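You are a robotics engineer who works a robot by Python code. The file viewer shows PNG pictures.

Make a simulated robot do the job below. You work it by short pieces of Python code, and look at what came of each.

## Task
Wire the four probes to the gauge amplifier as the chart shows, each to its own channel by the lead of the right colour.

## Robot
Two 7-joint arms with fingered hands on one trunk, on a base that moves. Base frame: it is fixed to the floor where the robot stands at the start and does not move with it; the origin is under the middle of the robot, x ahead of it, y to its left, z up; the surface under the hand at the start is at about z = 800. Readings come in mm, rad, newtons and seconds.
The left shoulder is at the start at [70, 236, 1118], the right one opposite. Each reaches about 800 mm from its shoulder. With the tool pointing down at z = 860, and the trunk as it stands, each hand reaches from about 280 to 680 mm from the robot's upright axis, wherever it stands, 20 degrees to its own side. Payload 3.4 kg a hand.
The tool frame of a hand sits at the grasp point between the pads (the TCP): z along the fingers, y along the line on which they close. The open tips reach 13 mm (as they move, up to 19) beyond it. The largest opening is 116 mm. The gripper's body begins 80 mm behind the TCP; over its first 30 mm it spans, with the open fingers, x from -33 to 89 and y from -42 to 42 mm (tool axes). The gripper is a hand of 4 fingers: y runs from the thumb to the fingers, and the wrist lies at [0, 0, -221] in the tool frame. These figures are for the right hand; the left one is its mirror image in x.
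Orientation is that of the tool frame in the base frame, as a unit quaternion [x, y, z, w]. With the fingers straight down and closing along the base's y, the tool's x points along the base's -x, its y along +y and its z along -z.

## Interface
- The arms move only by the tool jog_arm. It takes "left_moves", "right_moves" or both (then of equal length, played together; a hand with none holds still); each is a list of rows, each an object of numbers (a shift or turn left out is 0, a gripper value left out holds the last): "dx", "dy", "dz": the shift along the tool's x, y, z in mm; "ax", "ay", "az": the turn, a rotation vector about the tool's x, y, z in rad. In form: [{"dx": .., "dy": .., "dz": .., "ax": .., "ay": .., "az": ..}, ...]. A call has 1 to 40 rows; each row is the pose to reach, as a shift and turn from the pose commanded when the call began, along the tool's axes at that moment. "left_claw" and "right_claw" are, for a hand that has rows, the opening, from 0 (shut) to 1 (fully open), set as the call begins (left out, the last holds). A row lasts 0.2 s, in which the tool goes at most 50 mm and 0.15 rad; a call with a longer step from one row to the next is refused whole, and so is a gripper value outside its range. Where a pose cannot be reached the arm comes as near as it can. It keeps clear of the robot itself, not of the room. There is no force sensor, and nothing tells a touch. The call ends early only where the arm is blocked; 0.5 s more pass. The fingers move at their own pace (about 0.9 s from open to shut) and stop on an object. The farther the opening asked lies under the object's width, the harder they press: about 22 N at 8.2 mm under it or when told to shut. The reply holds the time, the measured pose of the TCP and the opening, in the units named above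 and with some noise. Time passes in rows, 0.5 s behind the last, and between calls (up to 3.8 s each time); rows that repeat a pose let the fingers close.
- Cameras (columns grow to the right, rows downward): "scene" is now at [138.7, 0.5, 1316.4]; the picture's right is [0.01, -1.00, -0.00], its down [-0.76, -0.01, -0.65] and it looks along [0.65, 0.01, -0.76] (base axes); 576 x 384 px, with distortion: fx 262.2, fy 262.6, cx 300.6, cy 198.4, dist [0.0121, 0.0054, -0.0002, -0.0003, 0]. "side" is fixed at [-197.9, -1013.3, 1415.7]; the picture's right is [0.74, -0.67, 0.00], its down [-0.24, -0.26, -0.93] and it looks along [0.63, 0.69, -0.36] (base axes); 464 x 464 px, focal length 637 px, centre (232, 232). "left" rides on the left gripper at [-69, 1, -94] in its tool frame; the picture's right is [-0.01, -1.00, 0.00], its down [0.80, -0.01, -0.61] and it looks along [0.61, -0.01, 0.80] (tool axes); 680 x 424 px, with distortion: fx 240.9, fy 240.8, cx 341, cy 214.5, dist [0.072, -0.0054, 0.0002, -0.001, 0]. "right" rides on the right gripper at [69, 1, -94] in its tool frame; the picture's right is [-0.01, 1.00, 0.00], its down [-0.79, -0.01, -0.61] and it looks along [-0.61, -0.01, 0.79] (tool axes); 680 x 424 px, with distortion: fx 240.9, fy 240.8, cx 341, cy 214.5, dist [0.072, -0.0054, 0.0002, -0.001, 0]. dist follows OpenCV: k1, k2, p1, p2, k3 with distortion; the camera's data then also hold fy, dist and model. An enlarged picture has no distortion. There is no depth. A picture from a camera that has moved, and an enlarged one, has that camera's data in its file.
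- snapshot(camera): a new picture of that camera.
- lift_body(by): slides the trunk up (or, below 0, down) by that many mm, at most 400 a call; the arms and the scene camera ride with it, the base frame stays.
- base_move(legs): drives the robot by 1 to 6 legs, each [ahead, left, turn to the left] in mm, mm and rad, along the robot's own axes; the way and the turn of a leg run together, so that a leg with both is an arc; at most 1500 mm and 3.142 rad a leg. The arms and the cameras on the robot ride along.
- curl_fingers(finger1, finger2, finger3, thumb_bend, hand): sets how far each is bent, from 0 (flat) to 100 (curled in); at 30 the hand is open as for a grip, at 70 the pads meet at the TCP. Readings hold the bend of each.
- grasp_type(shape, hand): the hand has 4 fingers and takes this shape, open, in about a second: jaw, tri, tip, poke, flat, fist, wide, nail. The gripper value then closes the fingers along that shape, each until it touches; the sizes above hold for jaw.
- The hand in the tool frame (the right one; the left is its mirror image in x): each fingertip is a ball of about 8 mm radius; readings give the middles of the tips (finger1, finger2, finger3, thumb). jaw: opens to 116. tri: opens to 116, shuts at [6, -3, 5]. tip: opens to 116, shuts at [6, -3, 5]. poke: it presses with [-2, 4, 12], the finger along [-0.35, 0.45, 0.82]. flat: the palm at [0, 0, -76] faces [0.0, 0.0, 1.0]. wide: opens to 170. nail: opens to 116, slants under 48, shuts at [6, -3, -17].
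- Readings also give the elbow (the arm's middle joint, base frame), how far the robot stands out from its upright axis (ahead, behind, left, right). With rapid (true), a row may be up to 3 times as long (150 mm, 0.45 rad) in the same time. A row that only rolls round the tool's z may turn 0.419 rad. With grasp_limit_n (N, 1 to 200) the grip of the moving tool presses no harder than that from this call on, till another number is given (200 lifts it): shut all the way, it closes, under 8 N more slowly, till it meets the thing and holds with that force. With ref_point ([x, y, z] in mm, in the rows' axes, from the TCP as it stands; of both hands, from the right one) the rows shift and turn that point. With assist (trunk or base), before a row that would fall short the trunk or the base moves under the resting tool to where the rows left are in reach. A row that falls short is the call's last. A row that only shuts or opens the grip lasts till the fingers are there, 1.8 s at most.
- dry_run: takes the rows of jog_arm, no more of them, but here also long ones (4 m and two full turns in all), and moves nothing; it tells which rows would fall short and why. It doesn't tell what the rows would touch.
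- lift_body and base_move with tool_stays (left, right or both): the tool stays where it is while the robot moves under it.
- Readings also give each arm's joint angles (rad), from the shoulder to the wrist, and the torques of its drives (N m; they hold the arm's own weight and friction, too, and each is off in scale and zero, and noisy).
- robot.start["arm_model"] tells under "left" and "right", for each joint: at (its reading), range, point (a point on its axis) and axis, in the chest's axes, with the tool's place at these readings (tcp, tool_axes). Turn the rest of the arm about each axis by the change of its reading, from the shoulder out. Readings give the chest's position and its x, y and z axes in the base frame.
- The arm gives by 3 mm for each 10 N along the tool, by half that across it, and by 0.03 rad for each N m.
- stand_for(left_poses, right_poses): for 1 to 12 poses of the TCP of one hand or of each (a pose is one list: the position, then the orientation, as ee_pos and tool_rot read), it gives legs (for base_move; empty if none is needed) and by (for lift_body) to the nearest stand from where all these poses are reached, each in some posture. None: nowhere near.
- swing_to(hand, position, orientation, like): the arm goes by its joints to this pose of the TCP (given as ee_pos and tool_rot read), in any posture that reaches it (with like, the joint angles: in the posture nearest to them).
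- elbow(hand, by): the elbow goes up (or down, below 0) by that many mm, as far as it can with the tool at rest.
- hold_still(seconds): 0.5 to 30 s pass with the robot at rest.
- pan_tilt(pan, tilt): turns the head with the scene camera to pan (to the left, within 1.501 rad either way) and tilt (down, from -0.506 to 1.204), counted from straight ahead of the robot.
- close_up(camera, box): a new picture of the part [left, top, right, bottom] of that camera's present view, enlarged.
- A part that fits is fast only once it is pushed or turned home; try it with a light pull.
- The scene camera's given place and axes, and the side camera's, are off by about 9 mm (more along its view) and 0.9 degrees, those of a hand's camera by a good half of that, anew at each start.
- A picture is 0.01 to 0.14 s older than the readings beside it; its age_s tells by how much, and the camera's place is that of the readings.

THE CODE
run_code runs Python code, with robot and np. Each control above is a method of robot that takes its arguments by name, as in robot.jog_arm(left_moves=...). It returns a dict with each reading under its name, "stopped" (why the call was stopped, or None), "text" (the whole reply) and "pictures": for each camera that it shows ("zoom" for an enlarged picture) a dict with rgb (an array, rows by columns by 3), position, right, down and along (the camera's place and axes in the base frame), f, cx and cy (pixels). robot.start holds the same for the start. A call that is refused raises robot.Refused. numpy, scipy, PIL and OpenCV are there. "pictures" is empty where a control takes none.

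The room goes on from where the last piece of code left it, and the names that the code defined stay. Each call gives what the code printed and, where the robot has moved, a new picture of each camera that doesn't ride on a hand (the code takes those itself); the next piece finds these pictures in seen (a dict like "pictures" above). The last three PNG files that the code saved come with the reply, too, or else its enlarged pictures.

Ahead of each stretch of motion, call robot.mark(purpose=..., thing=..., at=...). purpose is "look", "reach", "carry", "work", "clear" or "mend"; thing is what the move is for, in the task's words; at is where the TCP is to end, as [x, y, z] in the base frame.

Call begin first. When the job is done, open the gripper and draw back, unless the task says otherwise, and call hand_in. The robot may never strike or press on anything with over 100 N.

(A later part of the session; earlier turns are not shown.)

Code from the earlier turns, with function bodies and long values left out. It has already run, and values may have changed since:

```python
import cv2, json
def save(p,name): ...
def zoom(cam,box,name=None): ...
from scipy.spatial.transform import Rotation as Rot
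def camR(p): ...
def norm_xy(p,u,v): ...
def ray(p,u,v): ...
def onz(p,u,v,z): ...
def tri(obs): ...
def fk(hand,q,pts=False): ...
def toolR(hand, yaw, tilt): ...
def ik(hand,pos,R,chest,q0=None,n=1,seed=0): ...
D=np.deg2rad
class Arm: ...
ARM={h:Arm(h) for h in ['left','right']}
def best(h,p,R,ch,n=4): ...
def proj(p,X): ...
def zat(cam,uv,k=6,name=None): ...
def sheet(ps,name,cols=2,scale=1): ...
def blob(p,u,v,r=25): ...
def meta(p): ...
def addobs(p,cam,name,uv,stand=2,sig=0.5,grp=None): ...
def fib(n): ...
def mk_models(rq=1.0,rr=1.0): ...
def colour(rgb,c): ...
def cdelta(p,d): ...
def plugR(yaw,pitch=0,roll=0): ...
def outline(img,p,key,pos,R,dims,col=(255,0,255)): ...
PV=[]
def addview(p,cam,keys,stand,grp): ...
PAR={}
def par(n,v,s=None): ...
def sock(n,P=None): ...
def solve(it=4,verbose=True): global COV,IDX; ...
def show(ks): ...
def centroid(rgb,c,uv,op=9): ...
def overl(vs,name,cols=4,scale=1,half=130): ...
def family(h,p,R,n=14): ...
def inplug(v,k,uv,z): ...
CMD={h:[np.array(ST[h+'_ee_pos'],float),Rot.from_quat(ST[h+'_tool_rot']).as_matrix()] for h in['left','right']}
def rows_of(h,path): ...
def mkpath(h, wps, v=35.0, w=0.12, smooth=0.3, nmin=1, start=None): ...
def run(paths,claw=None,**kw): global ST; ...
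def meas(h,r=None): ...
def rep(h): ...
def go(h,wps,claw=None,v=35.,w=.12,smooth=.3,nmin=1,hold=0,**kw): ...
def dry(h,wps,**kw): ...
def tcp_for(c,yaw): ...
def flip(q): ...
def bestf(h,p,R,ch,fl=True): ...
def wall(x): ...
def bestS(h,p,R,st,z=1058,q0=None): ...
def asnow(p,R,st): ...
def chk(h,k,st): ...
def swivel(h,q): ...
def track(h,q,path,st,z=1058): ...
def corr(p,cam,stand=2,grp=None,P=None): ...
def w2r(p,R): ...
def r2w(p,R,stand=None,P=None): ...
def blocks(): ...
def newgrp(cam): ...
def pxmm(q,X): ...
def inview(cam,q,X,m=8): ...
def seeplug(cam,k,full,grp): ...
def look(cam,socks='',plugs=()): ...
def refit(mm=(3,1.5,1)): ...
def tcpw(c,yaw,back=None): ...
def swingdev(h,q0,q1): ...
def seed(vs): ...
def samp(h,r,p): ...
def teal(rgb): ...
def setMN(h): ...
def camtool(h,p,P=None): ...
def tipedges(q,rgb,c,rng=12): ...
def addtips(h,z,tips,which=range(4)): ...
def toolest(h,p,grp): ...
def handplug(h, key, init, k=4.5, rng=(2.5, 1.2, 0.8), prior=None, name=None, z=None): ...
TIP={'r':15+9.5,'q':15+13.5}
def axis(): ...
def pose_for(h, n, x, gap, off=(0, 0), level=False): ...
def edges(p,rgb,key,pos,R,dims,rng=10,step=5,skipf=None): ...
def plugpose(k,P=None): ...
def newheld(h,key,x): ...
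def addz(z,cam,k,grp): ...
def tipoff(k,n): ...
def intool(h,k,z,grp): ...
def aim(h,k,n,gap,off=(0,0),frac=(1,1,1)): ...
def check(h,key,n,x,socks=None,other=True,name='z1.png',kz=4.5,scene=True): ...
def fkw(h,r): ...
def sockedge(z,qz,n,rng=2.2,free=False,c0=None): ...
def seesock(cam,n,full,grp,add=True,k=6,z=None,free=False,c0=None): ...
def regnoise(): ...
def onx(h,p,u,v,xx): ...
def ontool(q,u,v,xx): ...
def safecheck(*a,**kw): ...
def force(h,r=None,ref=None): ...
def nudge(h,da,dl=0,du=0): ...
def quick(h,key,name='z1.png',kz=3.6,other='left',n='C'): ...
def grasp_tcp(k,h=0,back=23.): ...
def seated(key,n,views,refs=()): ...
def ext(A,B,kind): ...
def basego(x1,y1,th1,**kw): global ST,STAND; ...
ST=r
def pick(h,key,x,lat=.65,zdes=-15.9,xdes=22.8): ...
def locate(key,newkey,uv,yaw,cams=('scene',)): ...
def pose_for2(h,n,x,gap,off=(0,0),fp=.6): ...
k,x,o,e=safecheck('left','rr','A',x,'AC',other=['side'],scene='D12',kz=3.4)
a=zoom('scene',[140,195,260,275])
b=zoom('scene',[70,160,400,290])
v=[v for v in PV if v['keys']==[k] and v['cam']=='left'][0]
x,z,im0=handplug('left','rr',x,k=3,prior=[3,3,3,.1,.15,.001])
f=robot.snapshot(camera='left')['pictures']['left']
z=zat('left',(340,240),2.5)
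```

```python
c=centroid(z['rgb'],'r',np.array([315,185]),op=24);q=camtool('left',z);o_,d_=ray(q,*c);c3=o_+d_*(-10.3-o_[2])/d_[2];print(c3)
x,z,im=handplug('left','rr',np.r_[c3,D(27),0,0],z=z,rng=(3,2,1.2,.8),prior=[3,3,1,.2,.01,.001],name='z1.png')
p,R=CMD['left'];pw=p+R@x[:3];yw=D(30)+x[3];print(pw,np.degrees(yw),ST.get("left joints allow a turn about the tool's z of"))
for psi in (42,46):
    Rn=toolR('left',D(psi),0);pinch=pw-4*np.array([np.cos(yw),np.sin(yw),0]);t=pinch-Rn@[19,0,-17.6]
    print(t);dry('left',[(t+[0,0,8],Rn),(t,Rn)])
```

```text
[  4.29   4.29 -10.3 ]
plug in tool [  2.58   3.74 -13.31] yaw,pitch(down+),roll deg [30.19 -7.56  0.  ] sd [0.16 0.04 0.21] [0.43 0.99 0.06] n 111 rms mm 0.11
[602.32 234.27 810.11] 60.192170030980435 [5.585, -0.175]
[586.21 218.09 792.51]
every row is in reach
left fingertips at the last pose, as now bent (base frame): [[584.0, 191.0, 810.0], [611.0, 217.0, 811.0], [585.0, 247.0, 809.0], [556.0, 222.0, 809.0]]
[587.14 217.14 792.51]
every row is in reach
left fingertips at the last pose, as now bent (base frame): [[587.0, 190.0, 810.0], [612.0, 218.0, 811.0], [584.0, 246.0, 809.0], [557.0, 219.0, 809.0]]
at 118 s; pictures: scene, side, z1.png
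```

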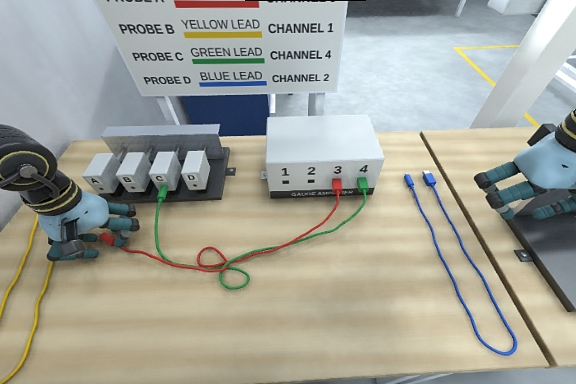

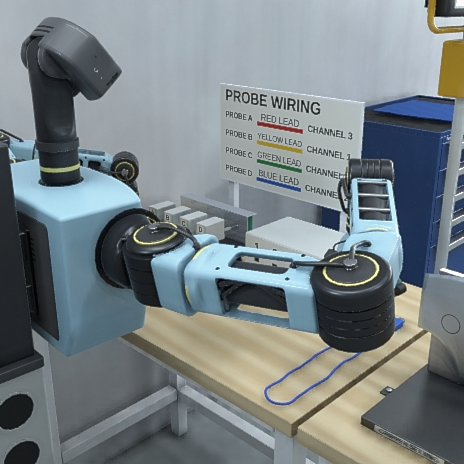

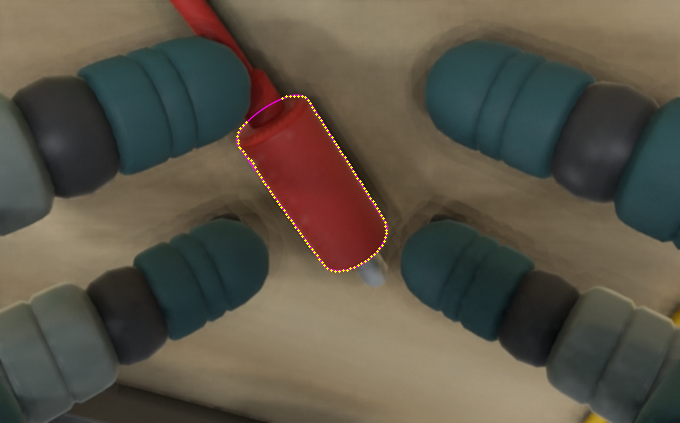

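```python
psi=45;Rn=toolR('left',D(psi),0);t=pinch-Rn@[19,0,-17.6];t[2]=800.
r=go('left',[((p+t)/2+[0,0,3],toolR('left',D(38),0)),(t,Rn)],claw=.24,v=8,w=.07,smooth=.6,hold=1)
z=zat('left',(340,240),2.5);q=camtool('left',z)
c=centroid(z['rgb'],'r',np.array([340,215]),op=20);o_,d_=ray(q,*c);c3=o_+d_*(-7.3-o_[2])/d_[2];print(c3)
x,z,im=handplug('left','rr',np.r_[c3,D(15),0,0],z=z,rng=(3,2,1.2,.8),prior=[3,3,1,.2,.01,.001],name='z1.png')
```

```text
left t 119.9 pos [583.9 219.1 801.1] err [-3.    1.73  1.1 ] rot err mrad [-0.77  1.85  4.95] w 27.3 
  tips [[-19.1, 21.6, -17.9], [19.2, 22.1, -17.4], [18.9, -22.6, -16.3], [-18.9, -22.5, -16.8]] bend [65.0, 65.0, 64.0, 48.0] 
  q [1.691, 1.457, -1.808, 2.107, -1.62, 1.461, 3.018] tq [6.99, -1.36, 4.4, 0.52, 0.14, 0.13, -0.13] chest z 1055.5
[ 9.43  0.01 -7.3 ]
plug in tool [  9.35  -1.4  -10.4 ] yaw,pitch(down+),roll deg [30.6  -7.38 -0.  ] sd [0.2  0.03 0.25] [0.39 0.93 0.06] n 101 rms mm 0.13
at 120 s; pictures: scene, side, z1.png
```

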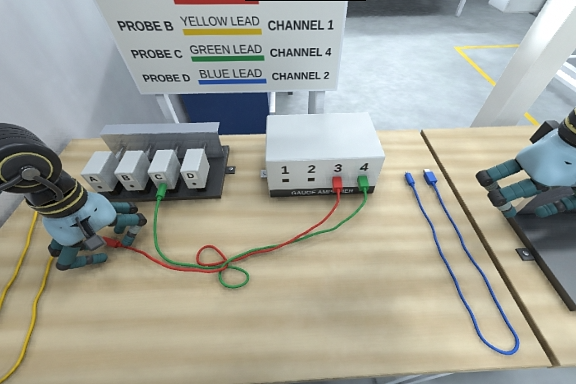

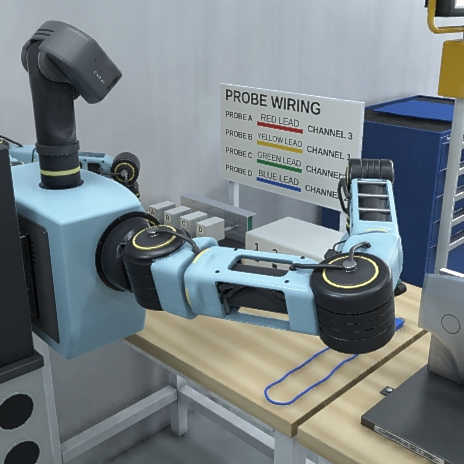

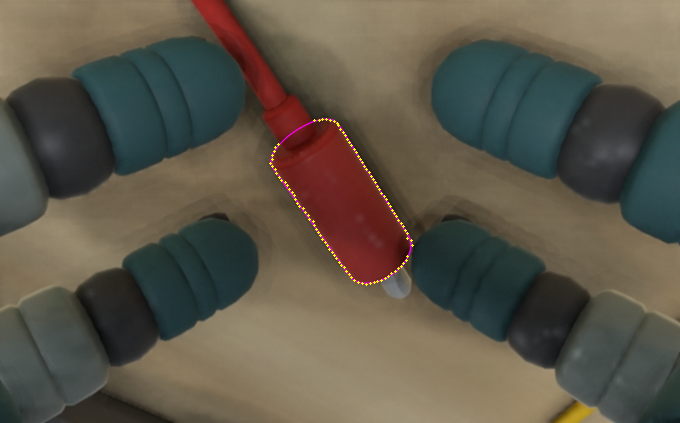

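```python
p,R=CMD['left'];yw=D(45)+x[3];pw=p+R@x[:3];pinch=pw-3*np.array([np.cos(yw),np.sin(yw),0])
psi=44;Rn=toolR('left',D(psi),0);t=pinch-Rn@[19,0,-17.6];t[2]=799.;print(t)
r=go('left',[(t,Rn)],claw=.34,v=6,smooth=.6,nmin=3,hold=1)
z=zat('left',(340,230),2.2);q=camtool('left',z)
c=centroid(z['rgb'],'r',np.array([340,235]),op=18);o_,d_=ray(q,*c);c3=o_+d_*(-9-o_[2])/d_[2];print(c3)
x,z,im=handplug('left','rr',np.r_[c3,D(32),-.05,0],z=z,rng=(3,2,1.2,.8),prior=[3,3,2,.2,.1,.001])
sheet([im,zat('scene',(115,243))],'z1.png')
```

```text
[578.1  208.87 799.  ]
left t 120.6 pos [584.  219.1 801.1] err [ 5.9  10.23  2.1 ] rot err mrad [-2.6   1.11 22.41] w 38.8 
  tips [[-18.9, 26.3, -16.2], [18.9, 25.7, -15.9], [19.2, -25.4, -15.7], [-19.3, -26.8, -15.9]] bend [60.0, 61.0, 61.0, 48.0] 
  q [1.691, 1.457, -1.81, 2.105, -1.62, 1.461, 3.018] tq [6.78, -2.06, 4.7, 0.71, 0.09, 0.13, -0.07] chest z 1055.5
[ 7.73 -0.01 -9.  ]
plug in tool [10.08 -1.5  -9.25] yaw,pitch(down+),roll deg [ 31.82 -10.81  -0.  ] sd [0.18 0.03 0.21] [0.43 1.   0.06] n 91 rms mm 0.08
at 121 s; pictures: scene, side, z1.png
```

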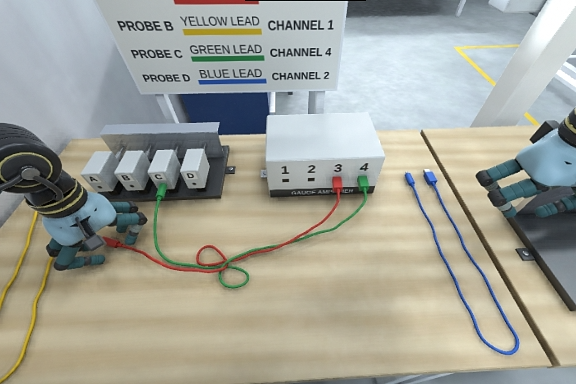

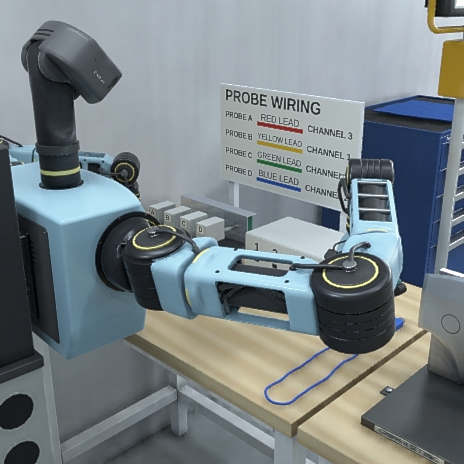

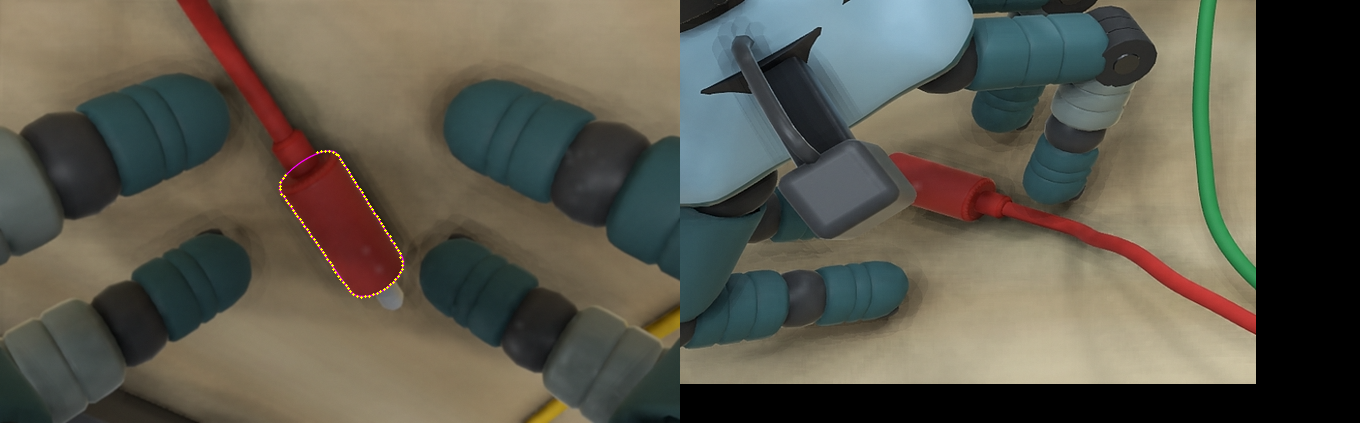

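```python
print(r['text'][:700]);print([l for l in r['text'].split('\n') if 'short' in l or 'turn' in l or 'command' in l])
print(robot.dry_run(left_moves=[dict(dx=0.)])['text'])
par('PrrC',np.r_[r2w(*meas('left'))[0]+meas('left')[1]@x[:3],D(77),D(-10),0],[5,5,5,.2,.2,.001])
gL=newgrp('left');gS=newgrp('scene');fs=robot.snapshot(camera='scene')['pictures']['scene']
for n in 'BD12': seesock('scene',n,fs,gS)
vh=[addz(z,'left','rrC',gL),addz(zat('scene',(115,243)),'scene','rrC',gS)];refit((3,2,1));overl(vh,'z1.png',half=150);print(PAR['PrrC'][:3],np.degrees(PAR['PrrC'][3:]))
pw=PAR['PrrC'][:3];yw=PAR['PrrC'][3]
for st in [(196.6,-126.2,-.0064),(196.6,-190,0),(150,-170,0),(120,-126,0)]:
  for zc in (1056,):
    for psi in (55,65,77):
        Rn=toolR('left',D(psi),0);t=pw-4*np.array([np.cos(yw),np.sin(yw),0])-Rn@[19,0,-17.6];t[2]=790;Rb=plugR(st[2]);res=[]
        for q0 in ([1.7,1.45,-1.8,2.1,-1.6,1.46,2.9],[2.4,1.,-2.5,2.1,-1.3,1.,2.9],[.5,1.,-.6,2.1,-2,1.9,2.9]):
            e,q=ARM['left'].ik(Rb.T@(t-[st[0],st[1],zc]),Rb.T@Rn,q0,it=100);res.append((round(e,1),q))
        res.sort(key=lambda a:a[0]);print(st,zc,psi,res[0],swivel('left',res[0][1])[0].round(0))
```

```text
time_s: 120.6
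left_ee_pos: [584.0, 219.1, 801.1]
left_tool_rot: [0.923, 0.385, -0.001, 0.001]
left_gripper_width: 38.8
left_shape: nail
left_bend: [60.0, 61.0, 61.0, 48.0]
left_fingertips: [[-18.9, 26.3, -16.2], [18.9, 25.7, -15.9], [19.2, -25.4, -15.7], [-19.3, -26.8, -15.9]]
left_joint angles: [1.691, 1.457, -1.81, 2.105, -1.62, 1.461, 3.018]
left_joint torques: [6.78, -2.06, 4.7, 0.71, 0.09, 0.13, -0.07]
left_elbow: [327.1, 380.4, 1057.1]
left hand out of reach, approached as far as the arm can: row 1 (row 1: joint 7 at its end (1 is at the shoulder); short by 4.0 mm and 0.0 rad)
right_ee_pos: [592.7, -456.4, 915.9]
right_tool_rot: [-0.009, 1.0, 0.003, -0.002]
right_gripper_width: 30.9
ri
['left hand out of reach, approached as far as the arm can: row 1 (row 1: joint 7 at its end (1 is at the shoulder); short by 4.0 mm and 0.0 rad)', "left joints allow a turn about the tool's z of: [5.934, 0.0]"]
every row is in reach
left fingertips at the last pose, as now bent (base frame): [[591.0, 187.0, 816.0], [617.0, 214.0, 816.0], [580.0, 250.0, 816.0], [554.0, 223.0, 816.0]]
  scene B off (left,up) [ 0.05 -0.21] size [-0.   -0.04] inl 0.93 OK
  scene D off (left,up) [-0.01  0.01] size [-0.01 -0.04] inl 0.95 OK
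  scene 1 off (left,up) [ 0.01 -0.14] size [-0.02 -0.03] inl 0.89 OK
  scene 2 off (left,up) [-0.09  0.01] size [ 0.01 -0.02] inl 0.91 OK
chi 0.12185570631491871 4820
chi 0.12032756467680358 4817
chi 0.12031290700101235 4817
[590.49 229.23 809.42] [ 77.11 -10.91  -0.  ]
(196.6, -126.2, -0.0064) 1056 55 (np.float64(9.3), array([ 0.11,  0.91,  0.01,  2.12, -2.09,  1.99,  2.98])) -38.0
(196.6, -126.2, -0.0064) 1056 65 (np.float64(30.8), array([ 0.04,  0.79,  0.13,  2.13, -2.19,  1.99,  2.98])) -45.0
(196.6, -126.2, -0.0064) 1056 77 (np.float64(53.5), array([-0.03,  0.58,  0.25,  2.18, -2.4 ,  1.99,  2.98])) -56.0
(196.6, -190, 0) 1056 55 (np.float64(0.0), array([ 0.01,  1.43, -0.08,  2.02, -1.73,  1.57,  2.98])) -6.0
(196.6, -190, 0) 1056 65 (np.float64(4.1), array([ 0.06,  0.93,  0.15,  2.01, -2.1 ,  1.99,  2.98])) -38.0
(196.6, -190, 0) 1056 77 (np.float64(1.5), array([-0.46,  2.55, -0.24,  1.99, -0.69,  0.63,  2.98])) 67.0
(150, -170, 0) 1056 55 (np.float64(0.0), array([ 0.52,  1.2 , -0.49,  1.86, -1.86,  1.73,  2.98])) -18.0
(150, -170, 0) 1056 65 (np.float64(6.9), array([ 0.33,  0.87, -0.09,  1.85, -2.17,  1.99,  2.98])) -41.0
(150, -170, 0) 1056 77 (np.float64(33.2), array([ 0.26,  0.73,  0.07,  1.84, -2.31,  1.99,  2.98])) -51.0
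(120, -126, 0) 1056 55 (np.float64(0.0), array([ 0.54,  0.84, -0.35,  1.79, -2.14,  1.97,  2.96])) -39.0
(120, -126, 0) 1056 65 (np.float64(18.5), array([ 0.47,  0.75, -0.21,  1.77, -2.25,  1.99,  2.98])) -46.0
(120, -126, 0) 1056 77 (np.float64(42.8), array([ 0.38,  0.58, -0.03,  1.79, -2.45,  1.99,  2.98])) -58.0
at 121 s; pictures: scene, side, z1.png
```

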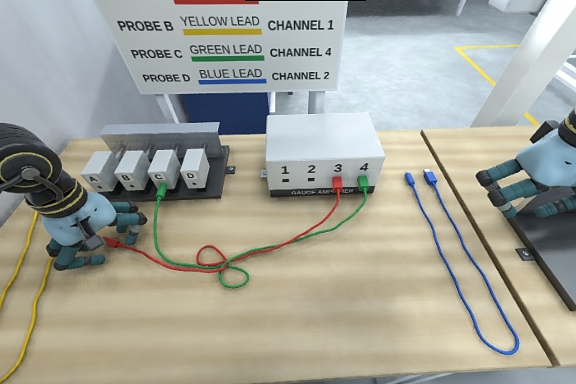

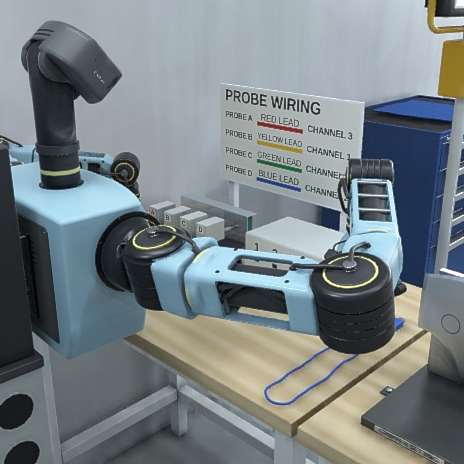

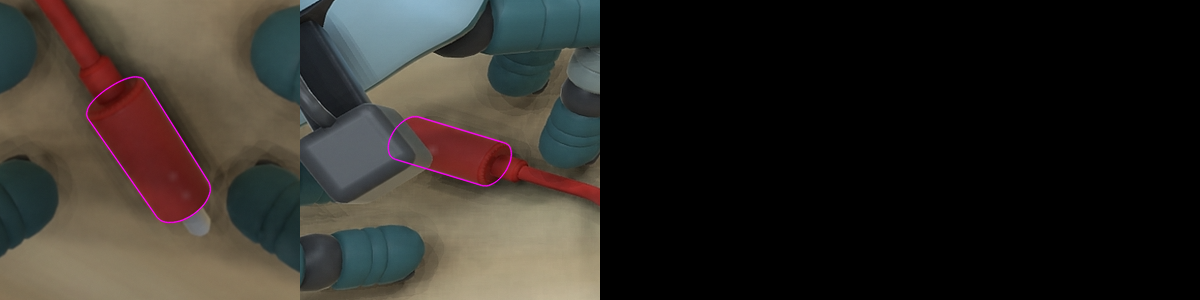

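```python
CMD['left']=[np.array([585.9,218.,800.]),toolR('left',D(45.2),0)];p,R=CMD['left']
pinch=p+R@[19,0,-17.6]-4*np.array([np.cos(D(77)),np.sin(D(77)),0]);Rn=toolR('left',D(41),0);t=pinch-Rn@[19,0,-17.6];t[2]=789.8
dry('left',[(t,Rn)])
r=go('left',[(t,Rn)],v=6,smooth=.6,nmin=3)
z0=zat('left',(340,230),2.2)
r=run({'left':[tuple(CMD['left'])]*3},{'left':.03},grasp_limit_n=5)
z=zat('left',(340,230),2.2);sheet([z0,z],'z1.png')
```

```text
every row is in reach
left fingertips at the last pose, as now bent (base frame): [[586.0, 184.0, 806.0], [615.0, 209.0, 806.0], [581.0, 248.0, 806.0], [552.0, 223.0, 806.0]]
left t 121.7 pos [584.  216.4 792.9] err [-0.05  1.28  3.1 ] rot err mrad [0.   0.   1.25] w 37.9 
  tips [[-18.9, 26.3, -16.2], [18.9, 25.7, -15.9], [19.2, -25.4, -15.7], [-19.3, -26.8, -15.9]] bend [61.0, 61.0, 61.0, 48.0] 
  q [1.674, 1.454, -1.817, 2.108, -1.634, 1.44, 2.953] tq [3.81, -1.71, 2.8, 1.72, 0.62, 0.15, -0.2] chest z 1055.7
left t 123.1 pos [583.9 216.4 790.8] err [-0.15  1.28  1.  ] rot err mrad [ 0.    0.   -0.62] w 8.2 
  tips [[-18.4, 12.7, -17.9], [19.0, 13.1, -16.6], [18.5, -13.8, -17.0], [-19.6, -10.7, -17.9]] bend [73.0, 72.0, 72.0, 48.0] 
  q [1.672, 1.45, -1.819, 2.11, -1.637, 1.438, 2.953] tq [5.88, -0.88, 3.67, 0.94, 0.13, 0.16, -0.1] chest z 1055.5
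at 124 s; pictures: scene, side, z1.png
```

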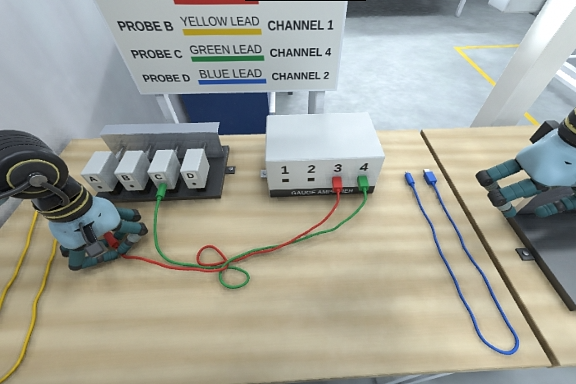

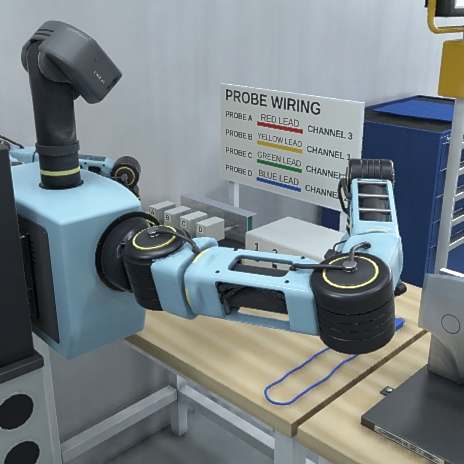

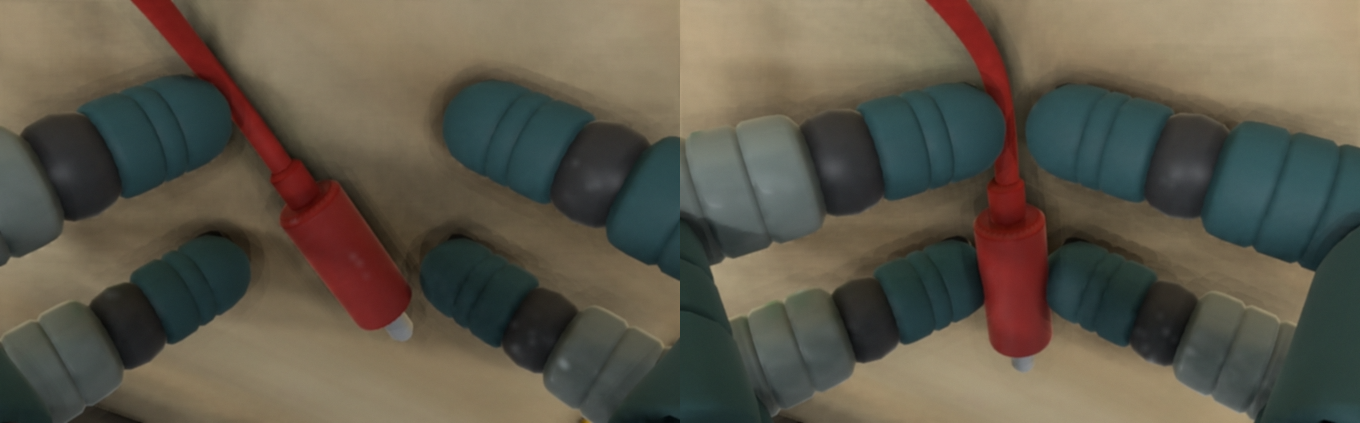

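```python
x,z,im=handplug('left','rr',[19,0,-18,D(3),D(-8),0],k=3.6,rng=(3,2,1.2,.8),prior=[3,3,3,.1,.2,.001]);print(ST['left_fingertips'])
sheet([im,zat('scene',(112,243))],'z1.png')
```

```text
plug in tool [ 16.15   0.21 -18.51] yaw,pitch(down+),roll deg [  5.14 -10.93   0.  ] sd [0.23 0.02 0.23] [0.12 0.63 0.06] n 106 rms mm 0.09
[[-18.4, 12.7, -17.9], [19.0, 13.1, -16.6], [18.5, -13.8, -17.0], [-19.6, -10.7, -17.9]]
at 125 s; pictures: z1.png
```

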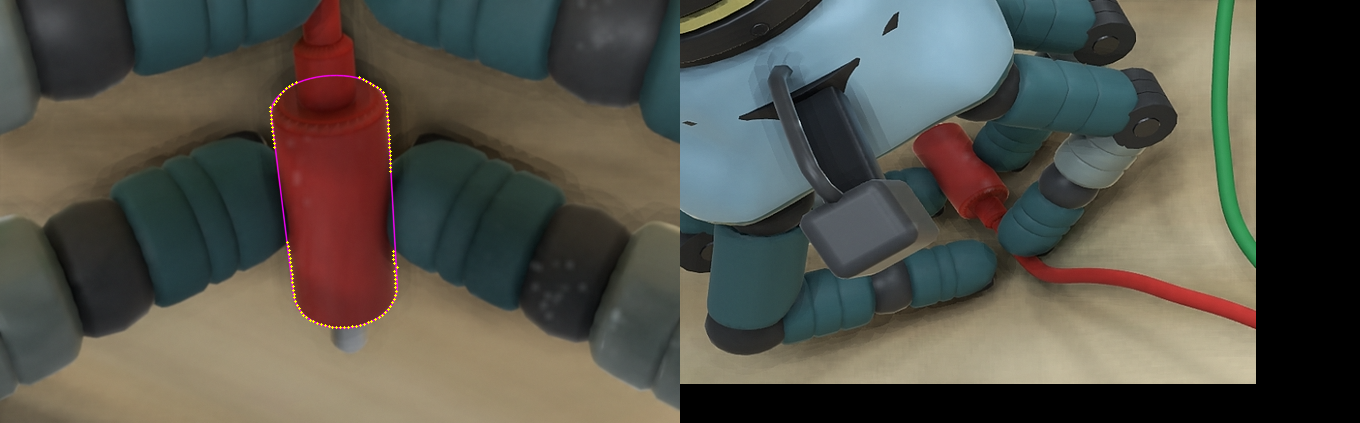

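```python
p,R=CMD['left'];pinch=p+R@[19-8.,0,-17.6];Rn=toolR('left',D(39),0);t=pinch-Rn@[19,0,-17.6];t[2]=790.6
pth=mkpath('left',[(t,Rn)],v=4,smooth=.5)
r=run({'left':[(p,R)]*3+pth},{'left':.15},grasp_limit_n=200)
x,z,im=handplug('left','rr',[22,0,-18,D(15),D(-10),0],k=3.,rng=(4,3,2,1.2,.8),prior=[3,3,3,.2,.2,.001],name='z1.png')
```

```text
left t 126.8 pos [578.4 210.7 792.2] err [0.82 0.32 1.6 ] rot err mrad [-3.22  3.1   2.68] w 17.4 
  tips [[-19.1, 16.3, -17.3], [19.3, 17.0, -18.1], [18.5, -17.1, -17.1], [-18.9, -16.6, -16.6]] bend [70.0, 70.0, 69.0, 48.0] 
  q [1.669, 1.461, -1.813, 2.143, -1.639, 1.442, 2.944] tq [5.87, -0.93, 3.94, 0.75, 0.21, 0.13, -0.14] chest z 1055.5
plug in tool [ 15.15  -0.6  -18.71] yaw,pitch(down+),roll deg [13.72 -9.2  -0.  ] sd [0.19 0.02 0.18] [0.16 0.54 0.06] n 121 rms mm 0.10
at 127 s; pictures: scene, side, z1.png
```

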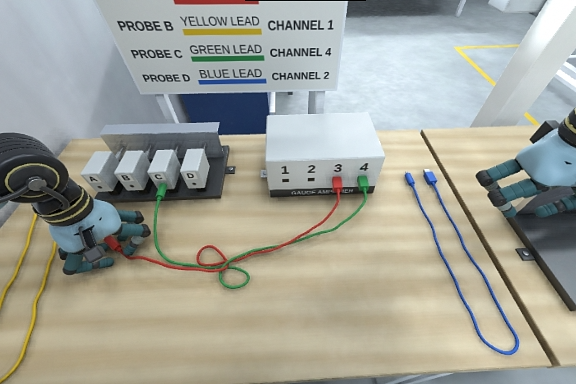

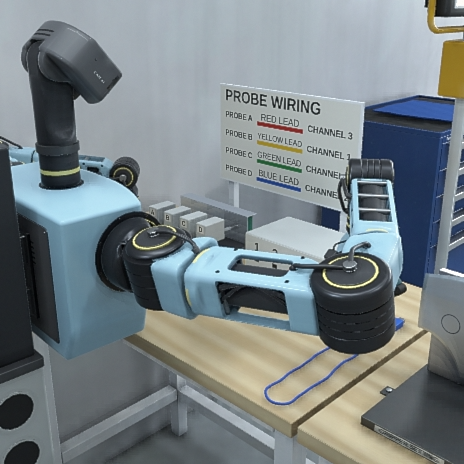

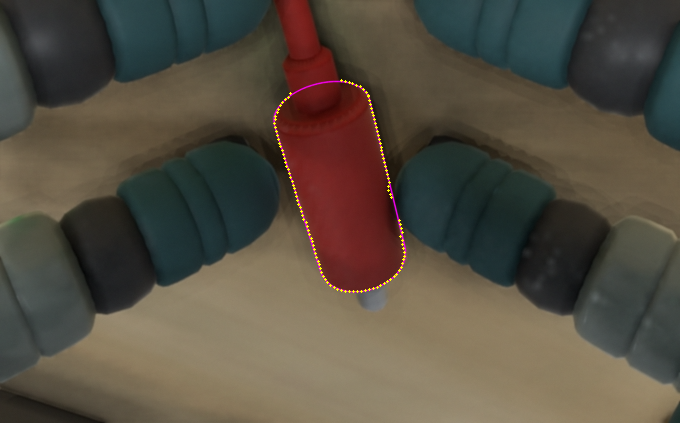

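```python
r=run({'left':[tuple(CMD['left'])]*9},{'left':.02})
x,z,im=handplug('left','rr',[16,0,-18.3,D(3),D(-9),0],k=3.,rng=(3,2,1.2,.8),prior=[3,3,3,.2,.2,.001],name='z1.png')
```

```text
left t 129.7 pos [576.2 210.  794.4] err [-1.38 -0.38  3.8 ] rot err mrad [ 1.34 -3.77  4.56] w 2.6 
  tips [[-19.1, 9.0, -17.2], [19.5, 12.1, -14.8], [19.0, -11.8, -14.6], [-18.7, -8.2, -17.8]] bend [74.0, 72.0, 72.0, 51.0] 
  q [1.67, 1.464, -1.812, 2.147, -1.642, 1.443, 2.948] tq [4.41, -2.0, 3.15, 0.85, 0.19, 0.07, -0.1] chest z 1056.2
plug in tool [ 15.92   0.01 -17.07] yaw,pitch(down+),roll deg [  3.51 -10.3   -0.  ] sd [0.3  0.03 0.31] [0.14 0.83 0.06] n 84 rms mm 0.10
at 130 s; pictures: scene, side, z1.png
```

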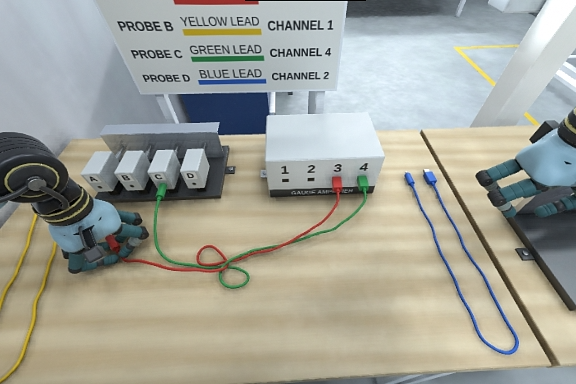

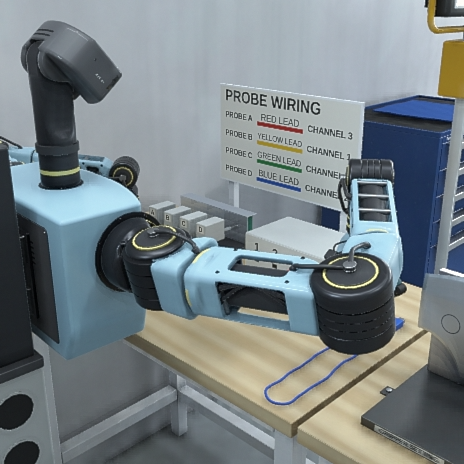

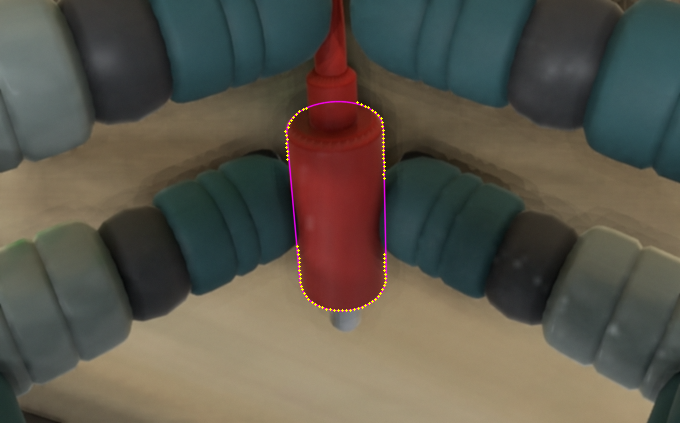

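```python
robot.mark(purpose='carry',thing='red lead, round plug, to probe A',at=[662,264,839])
p0,R0_=CMD['left'];xh=x.copy();xh[2]+=.5;pt,Rt=w2r(*pose_for2('left','A',xh,8,fp=.6));pt=pt+[2,-1.2,-.8]
r=go('left',[(p0+[3,3,18],toolR('left',D(36),0)),w2r([610,245,836],toolR('left',D(12),0)),(pt+[-10,-2,0],Rt),(pt,Rt)],v=16,w=.11,smooth=.7,hold=1);print(r['left_elbow'],r['stands out'])
k,x,o,e=safecheck('left','rr','A',x,'A',other=[],scene='D12',kz=3.4);REF=ST
```

```text
left t 132.7 pos [638.3 262.5 838. ] err [-0.31 -0.14 -0.17] rot err mrad [-3.51  2.44  2.33] w 2.7 
  tips [[-18.4, 9.8, -18.1], [18.8, 11.8, -16.1], [19.3, -11.0, -16.0], [-18.7, -8.2, -17.8]] bend [74.0, 73.0, 73.0, 51.0] 
  q [1.693, 1.283, -1.709, 1.707, -1.487, 1.642, 1.997] tq [9.39, -1.14, 4.63, 0.33, 0.01, 0.19, -0.07] chest z 1056.4
[371.7, 363.8, 1065.4] [516.0, 263.0, 552.0, 563.0]
  left A off (left,up) [0.93 0.93] size [ 0.03 -0.04] inl 0.88 OK
plug in tool [ 15.47   0.38 -19.08] yaw,pitch(down+),roll deg [  2.67 -11.38  -0.  ] sd [0.23 0.02 0.24] [0.13 0.69 0.06] n 98 rms mm 0.11
  scene D off (left,up) [-0.01 -0.02] size [-0.   -0.05] inl 0.97 OK
  scene 1 off (left,up) [ 0.04 -0.32] size [-0.01 -0.01] inl 0.89 OK
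  scene 2 off (left,up) [-0.07 -0.04] size [ 0.01 -0.03] inl 0.89 OK
chi 0.12112596187946005 4884
chi 0.12169897335119702 4889
tip gap,left,up [6.17 0.09 1.66] +- [0.29 0.11 0.4 ] yaw,pitch(down+),roll [-0.76 -6.07 -0.12] +- [0.21 0.83 0.06]
in tool [ 15.89   0.39 -18.65] [  2.78 -12.42  -0.  ] tool-cmd [-0.37  2.13 -0.35] [-0.76  2.95 -0.63]
at 141 s; pictures: scene, side, z1.png
```

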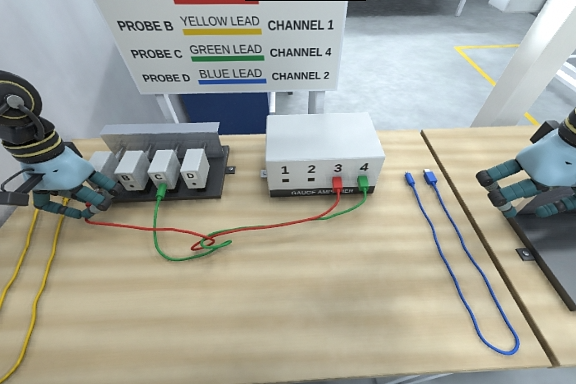

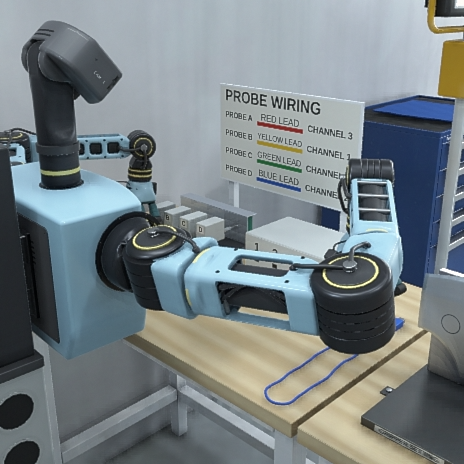

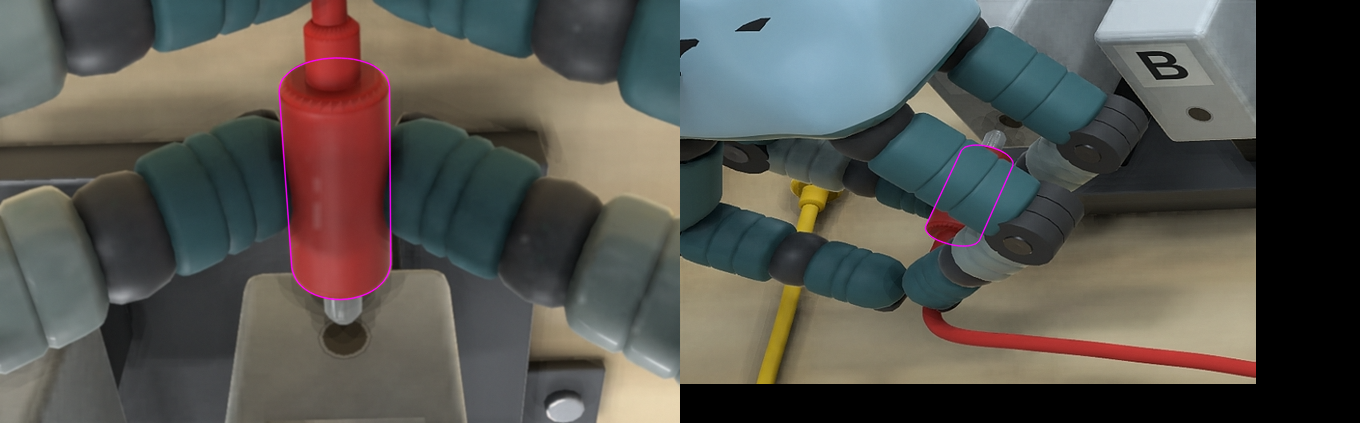

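```python
F0=robot.start['pictures']
def fastfit(h,key,x,kz=3.4,name='z1.png'):
    z=zat(h,proj(camtool(h,F0[h]),x[:3]+toolR(h,0,0).T@[9,0,0]),kz)
    try: x1,_,im=handplug(h,key,x,z=z,prior=[3,3,3,.1,.15,.1 if key[1]=='q' else .001])
    except Exception: print('no fit');x1,im=None,z['rgb']
    if name: save({'rgb':im},name)
    return x1,im
def tip_of(h,x,kind): return x[:3]+(toolR(h,0,0).T@plugR(*x[3:]))[:,0]*TIP[kind]
xa=np.array([15.47,.38,-19.08,D(2.67),D(-11.38),0]);xb,im0=fastfit('left','rr',xa)
d=CMD['left'][1]@(tip_of('left',xb,'r')-tip_of('left',xa,'r'));print('tip shift',d)
if np.linalg.norm(d)<2.5:
    robot.mark(purpose='work',thing='red lead, round plug, into probe A',at=[655,264,839])
    off=(-d[1]*.8,-d[2]*.8+.1)
    r=go('left',[aim('left',k,'A',1.,off=off,frac=(0,0,0)),aim('left',k,'A',-5.,off=(off[0],off[1]+.4),frac=(0,0,0))],v=2.6,smooth=.2);F=force('left',ST,REF)
    x,im1=fastfit('left','rr',xb);sheet([im0,im1],'z1.png')
```

```text
plug in tool [ 15.15   0.68 -20.52] yaw,pitch(down+),roll deg [  1.7  -13.13   0.  ] sd [0.25 0.02 0.25] [0.13 0.78 0.06] n 98 rms mm 0.11
tip shift [-0.23 -0.69  2.2 ]
left t 148.0 pos [648.9 264.8 834.8] err [-0.84  1.06 -0.45] rot err mrad [ 0.17  4.41 -3.89] w 2.9 
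  tips [[-18.9, 9.6, -18.1], [18.7, 10.2, -15.9], [19.1, -9.8, -16.8], [-18.7, -8.2, -17.8]] bend [75.0, 73.0, 74.0, 51.0] 
  q [1.681, 1.244, -1.709, 1.651, -1.489, 1.634, 1.972] tq [11.41, -2.57, 6.46, -1.65, -0.97, -0.75, -0.11] chest z 1055.4
force on the plug (in,left,up) N [6.47 2.14 2.25]
plug in tool [ 14.54   0.71 -20.84] yaw,pitch(down+),roll deg [  0.89 -12.18   0.  ] sd [0.23 0.02 0.23] [0.11 0.68 0.06] n 97 rms mm 0.10
at 148 s; pictures: scene, side, z1.png
```

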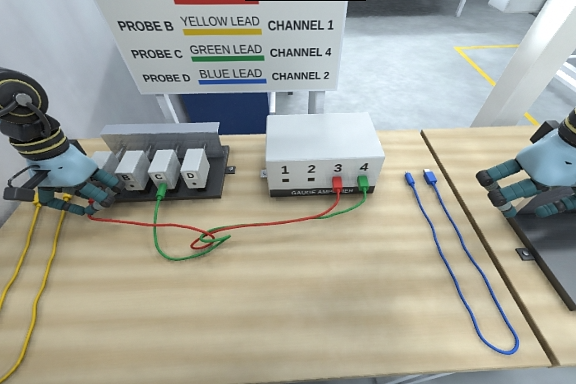

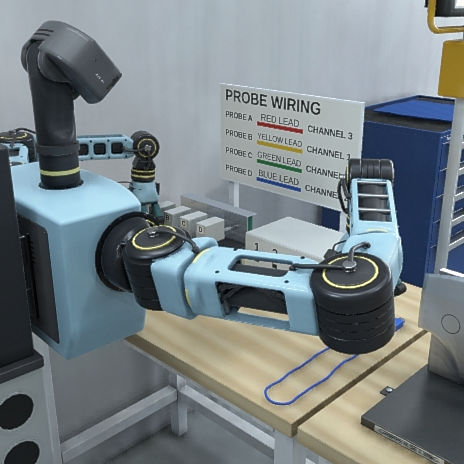

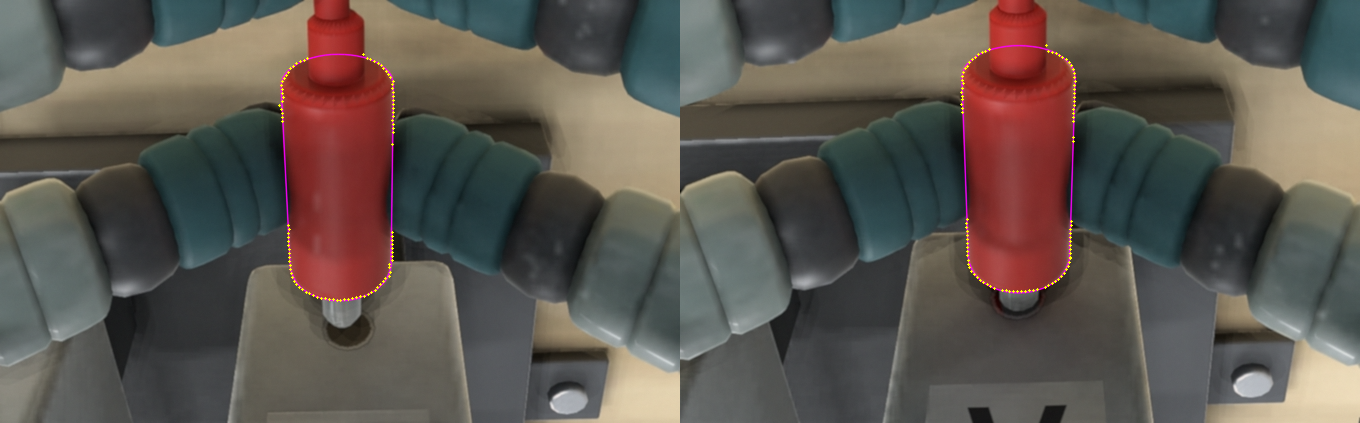

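```python
def turn_about(h,da,dl,du,dpitch,pt_tool):
    a,l,y=axis();p,R=r2w(*CMD[h]);c=p+R@np.array(pt_tool,float);dR=Rot.from_rotvec(l*dpitch).as_matrix()
    return w2r(c+a*da+l*dl+[0,0,du]+dR@(p-c),dR@R)
r=go('left',[turn_about('left',7.6,-.5,1.2,D(-4.5),[19,0,-20])],v=2.2,w=.02,smooth=.2);F=force('left',ST,REF)
x1,im1=fastfit('left','rr',x)
```

```text
left t 149.3 pos [650.5 264.6 831.8] err [-8.31  0.84 -3.06] rot err mrad [-0.31 10.71 -3.86] w 2.5 
  tips [[-19.2, 9.3, -17.3], [18.7, 10.2, -15.9], [19.4, -11.1, -16.7], [-18.7, -8.2, -17.8]] bend [74.0, 73.0, 73.0, 51.0] 
  q [1.674, 1.276, -1.703, 1.702, -1.529, 1.573, 1.991] tq [15.48, -4.07, 9.46, -3.1, -2.37, -3.5, -0.04] chest z 1056.3
force on the plug (in,left,up) N [21.7   1.85  3.11]
plug in tool [ 13.41   0.66 -20.71] yaw,pitch(down+),roll deg [  1.43 -11.56   0.  ] sd [0.2  0.02 0.2 ] [0.11 0.62 0.06] n 102 rms mm 0.15
at 149 s; pictures: scene, side, z1.png
```

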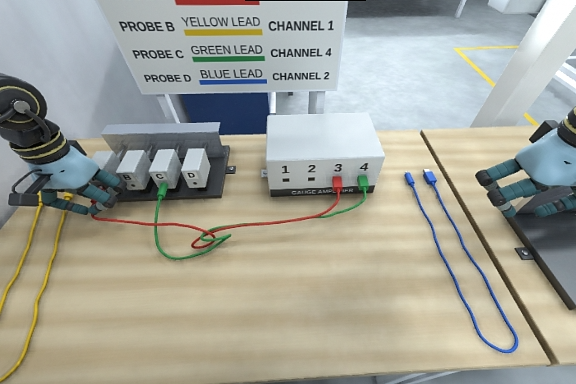

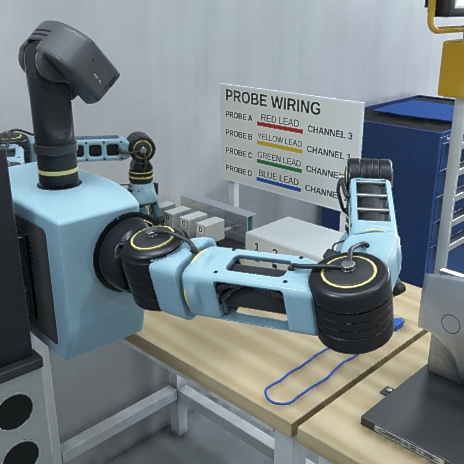

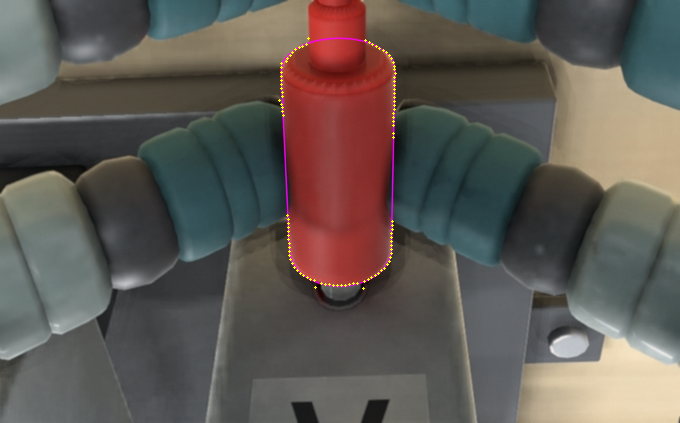

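```python
r=go('left',[turn_about('left',-6.,0,.8,0,[19,0,-20])],claw=.065,v=2.5,smooth=.2,hold=1);F=force('left',ST,REF)
x1,im1=fastfit('left','rr',x1 if x1 is not None else x)
pm,Rm=r2w(*meas('left'));Rp=Rm@toolR('left',0,0).T@plugR(*x1[3:]);print('plug yaw,pitch',np.degrees(Rot.from_matrix(Rp).as_euler('ZYX')[:2])-[3.25,0],'tip',pm+Rm@tip_of('left',x1,'r')-sock('A'))
```

```text
left t 150.8 pos [650.4 265.1 834.3] err [-2.42  1.69 -1.36] rot err mrad [ 1.71  6.71 -1.88] w 6.7 
  tips [[-18.7, 11.4, -16.9], [19.2, 10.9, -17.0], [19.0, -10.8, -17.9], [-18.7, -12.0, -16.8]] bend [73.0, 73.0, 73.0, 48.0] 
  q [1.677, 1.293, -1.698, 1.726, -1.531, 1.574, 2.002] tq [12.18, -2.43, 7.11, -0.67, -0.68, -1.1, -0.13] chest z 1056.2
force on the plug (in,left,up) N [ 7.17 -0.05  3.28]
plug in tool [ 14.42   0.28 -21.76] yaw,pitch(down+),roll deg [ 1.95 -6.55  0.  ] sd [0.2  0.02 0.19] [0.1  0.48 0.06] n 108 rms mm 0.09
plug yaw,pitch [-1.65 -4.49] tip [ 3.41 -0.34  1.92]
at 151 s; pictures: scene, side, z1.png
```

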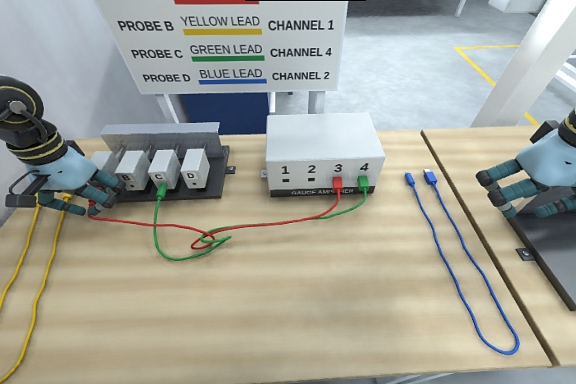

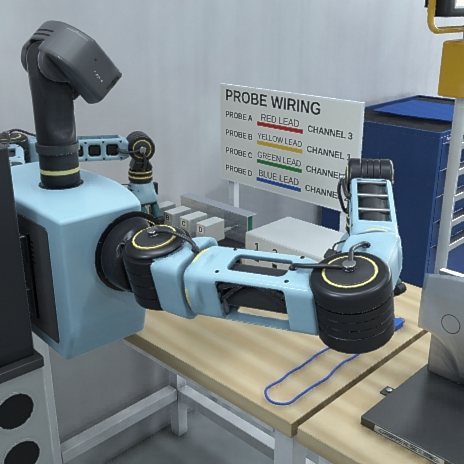

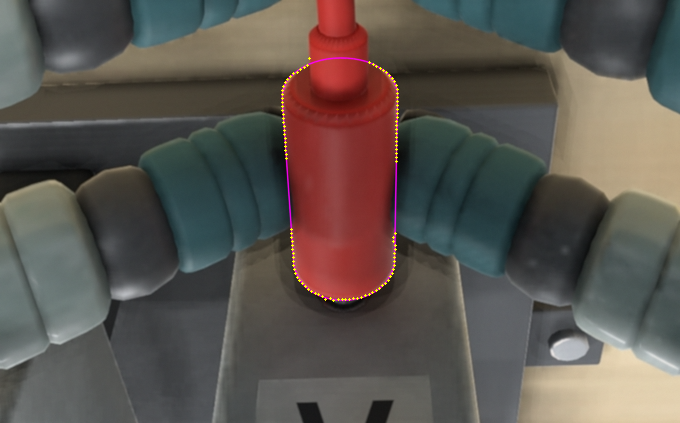

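```python
def state(h,n,x1):
    pm,Rm=r2w(*meas(h));Rp=Rm@toolR(h,0,0).T@plugR(*x1[3:]);print('plug yaw,pitch',np.degrees(Rot.from_matrix(Rp).as_euler('ZYX')[:2])-[np.degrees(axis()[2]),0],'tip',pm+Rm@tip_of(h,x1,'r' if n in'ABCD' else 'q')-sock(n))
r=go('left',[turn_about('left',1.,-.3,1.3,0,[19,0,-20]),turn_about('left',5.,-.5,2.1,0,[19,0,-20])],v=1.6,smooth=.1);F=force('left',ST,REF)
x1,im1=fastfit('left','rr',x1);state('left','A',x1)
```

```text
left t 152.2 pos [655.1 263.8 832.9] err [-2.74  0.6  -4.86] rot err mrad [ 1.72 10.7  -1.89] w 7.4 
  tips [[-18.9, 11.4, -16.6], [18.8, 10.2, -17.5], [19.0, -10.8, -17.9], [-18.7, -12.0, -16.8]] bend [73.0, 73.0, 73.0, 48.0] 
  q [1.73, 1.271, -1.759, 1.7, -1.515, 1.564, 1.995] tq [14.52, -3.6, 8.42, -0.98, -0.8, -1.66, -0.14] chest z 1056.5
force on the plug (in,left,up) N [ 9.83 -0.78  6.41]
plug in tool [ 14.51   0.32 -22.  ] yaw,pitch(down+),roll deg [ 1.88 -3.24  0.  ] sd [0.24 0.02 0.24] [0.11 0.5  0.06] n 96 rms mm 0.08
plug yaw,pitch [-1.74 -0.95] tip [ 8.36 -1.71 -0.8 ]
at 152 s; pictures: scene, side, z1.png
```

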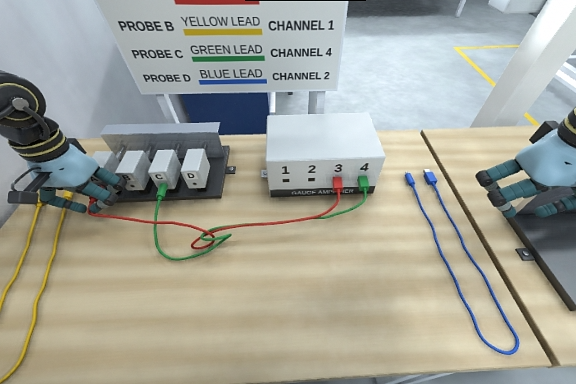

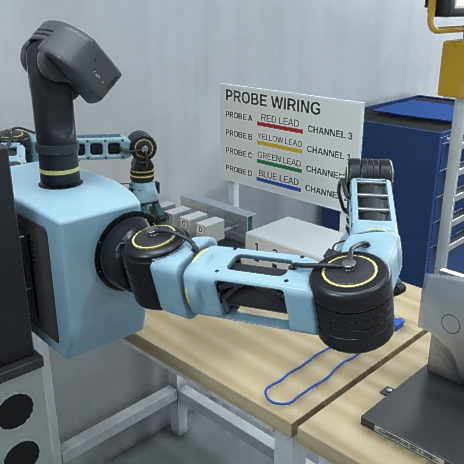

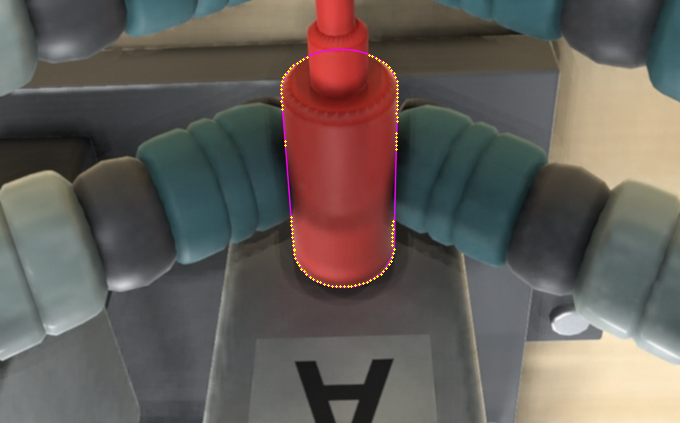

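```python
r=go('left',[turn_about('left',2.8,.3,-2.,0,[19,0,-20])],v=1.6,smooth=.1);F=force('left',ST,REF)
x1,im1=fastfit('left','rr',x1);state('left','A',x1)
```

```text
left t 153.2 pos [656.5 265.4 833.6] err [-4.12  1.74 -2.16] rot err mrad [ 1.72  8.7  -1.88] w 7.2 
  tips [[-18.9, 11.4, -16.6], [18.8, 10.2, -17.5], [19.0, -10.8, -17.9], [-18.7, -12.0, -16.8]] bend [73.0, 73.0, 73.0, 48.0] 
  q [1.726, 1.269, -1.759, 1.695, -1.515, 1.559, 1.991] tq [12.87, -3.98, 7.79, -2.16, -1.51, -2.07, -0.13] chest z 1057.3
force on the plug (in,left,up) N [13.49  1.32  2.03]
plug in tool [ 14.25   0.46 -22.23] yaw,pitch(down+),roll deg [ 1.65 -4.45 -0.  ] sd [0.24 0.02 0.23] [0.11 0.51 0.06] n 94 rms mm 0.07
plug yaw,pitch [-1.97 -2.28] tip [ 9.45 -0.34  0.73]
at 153 s; pictures: scene, side, z1.png
```

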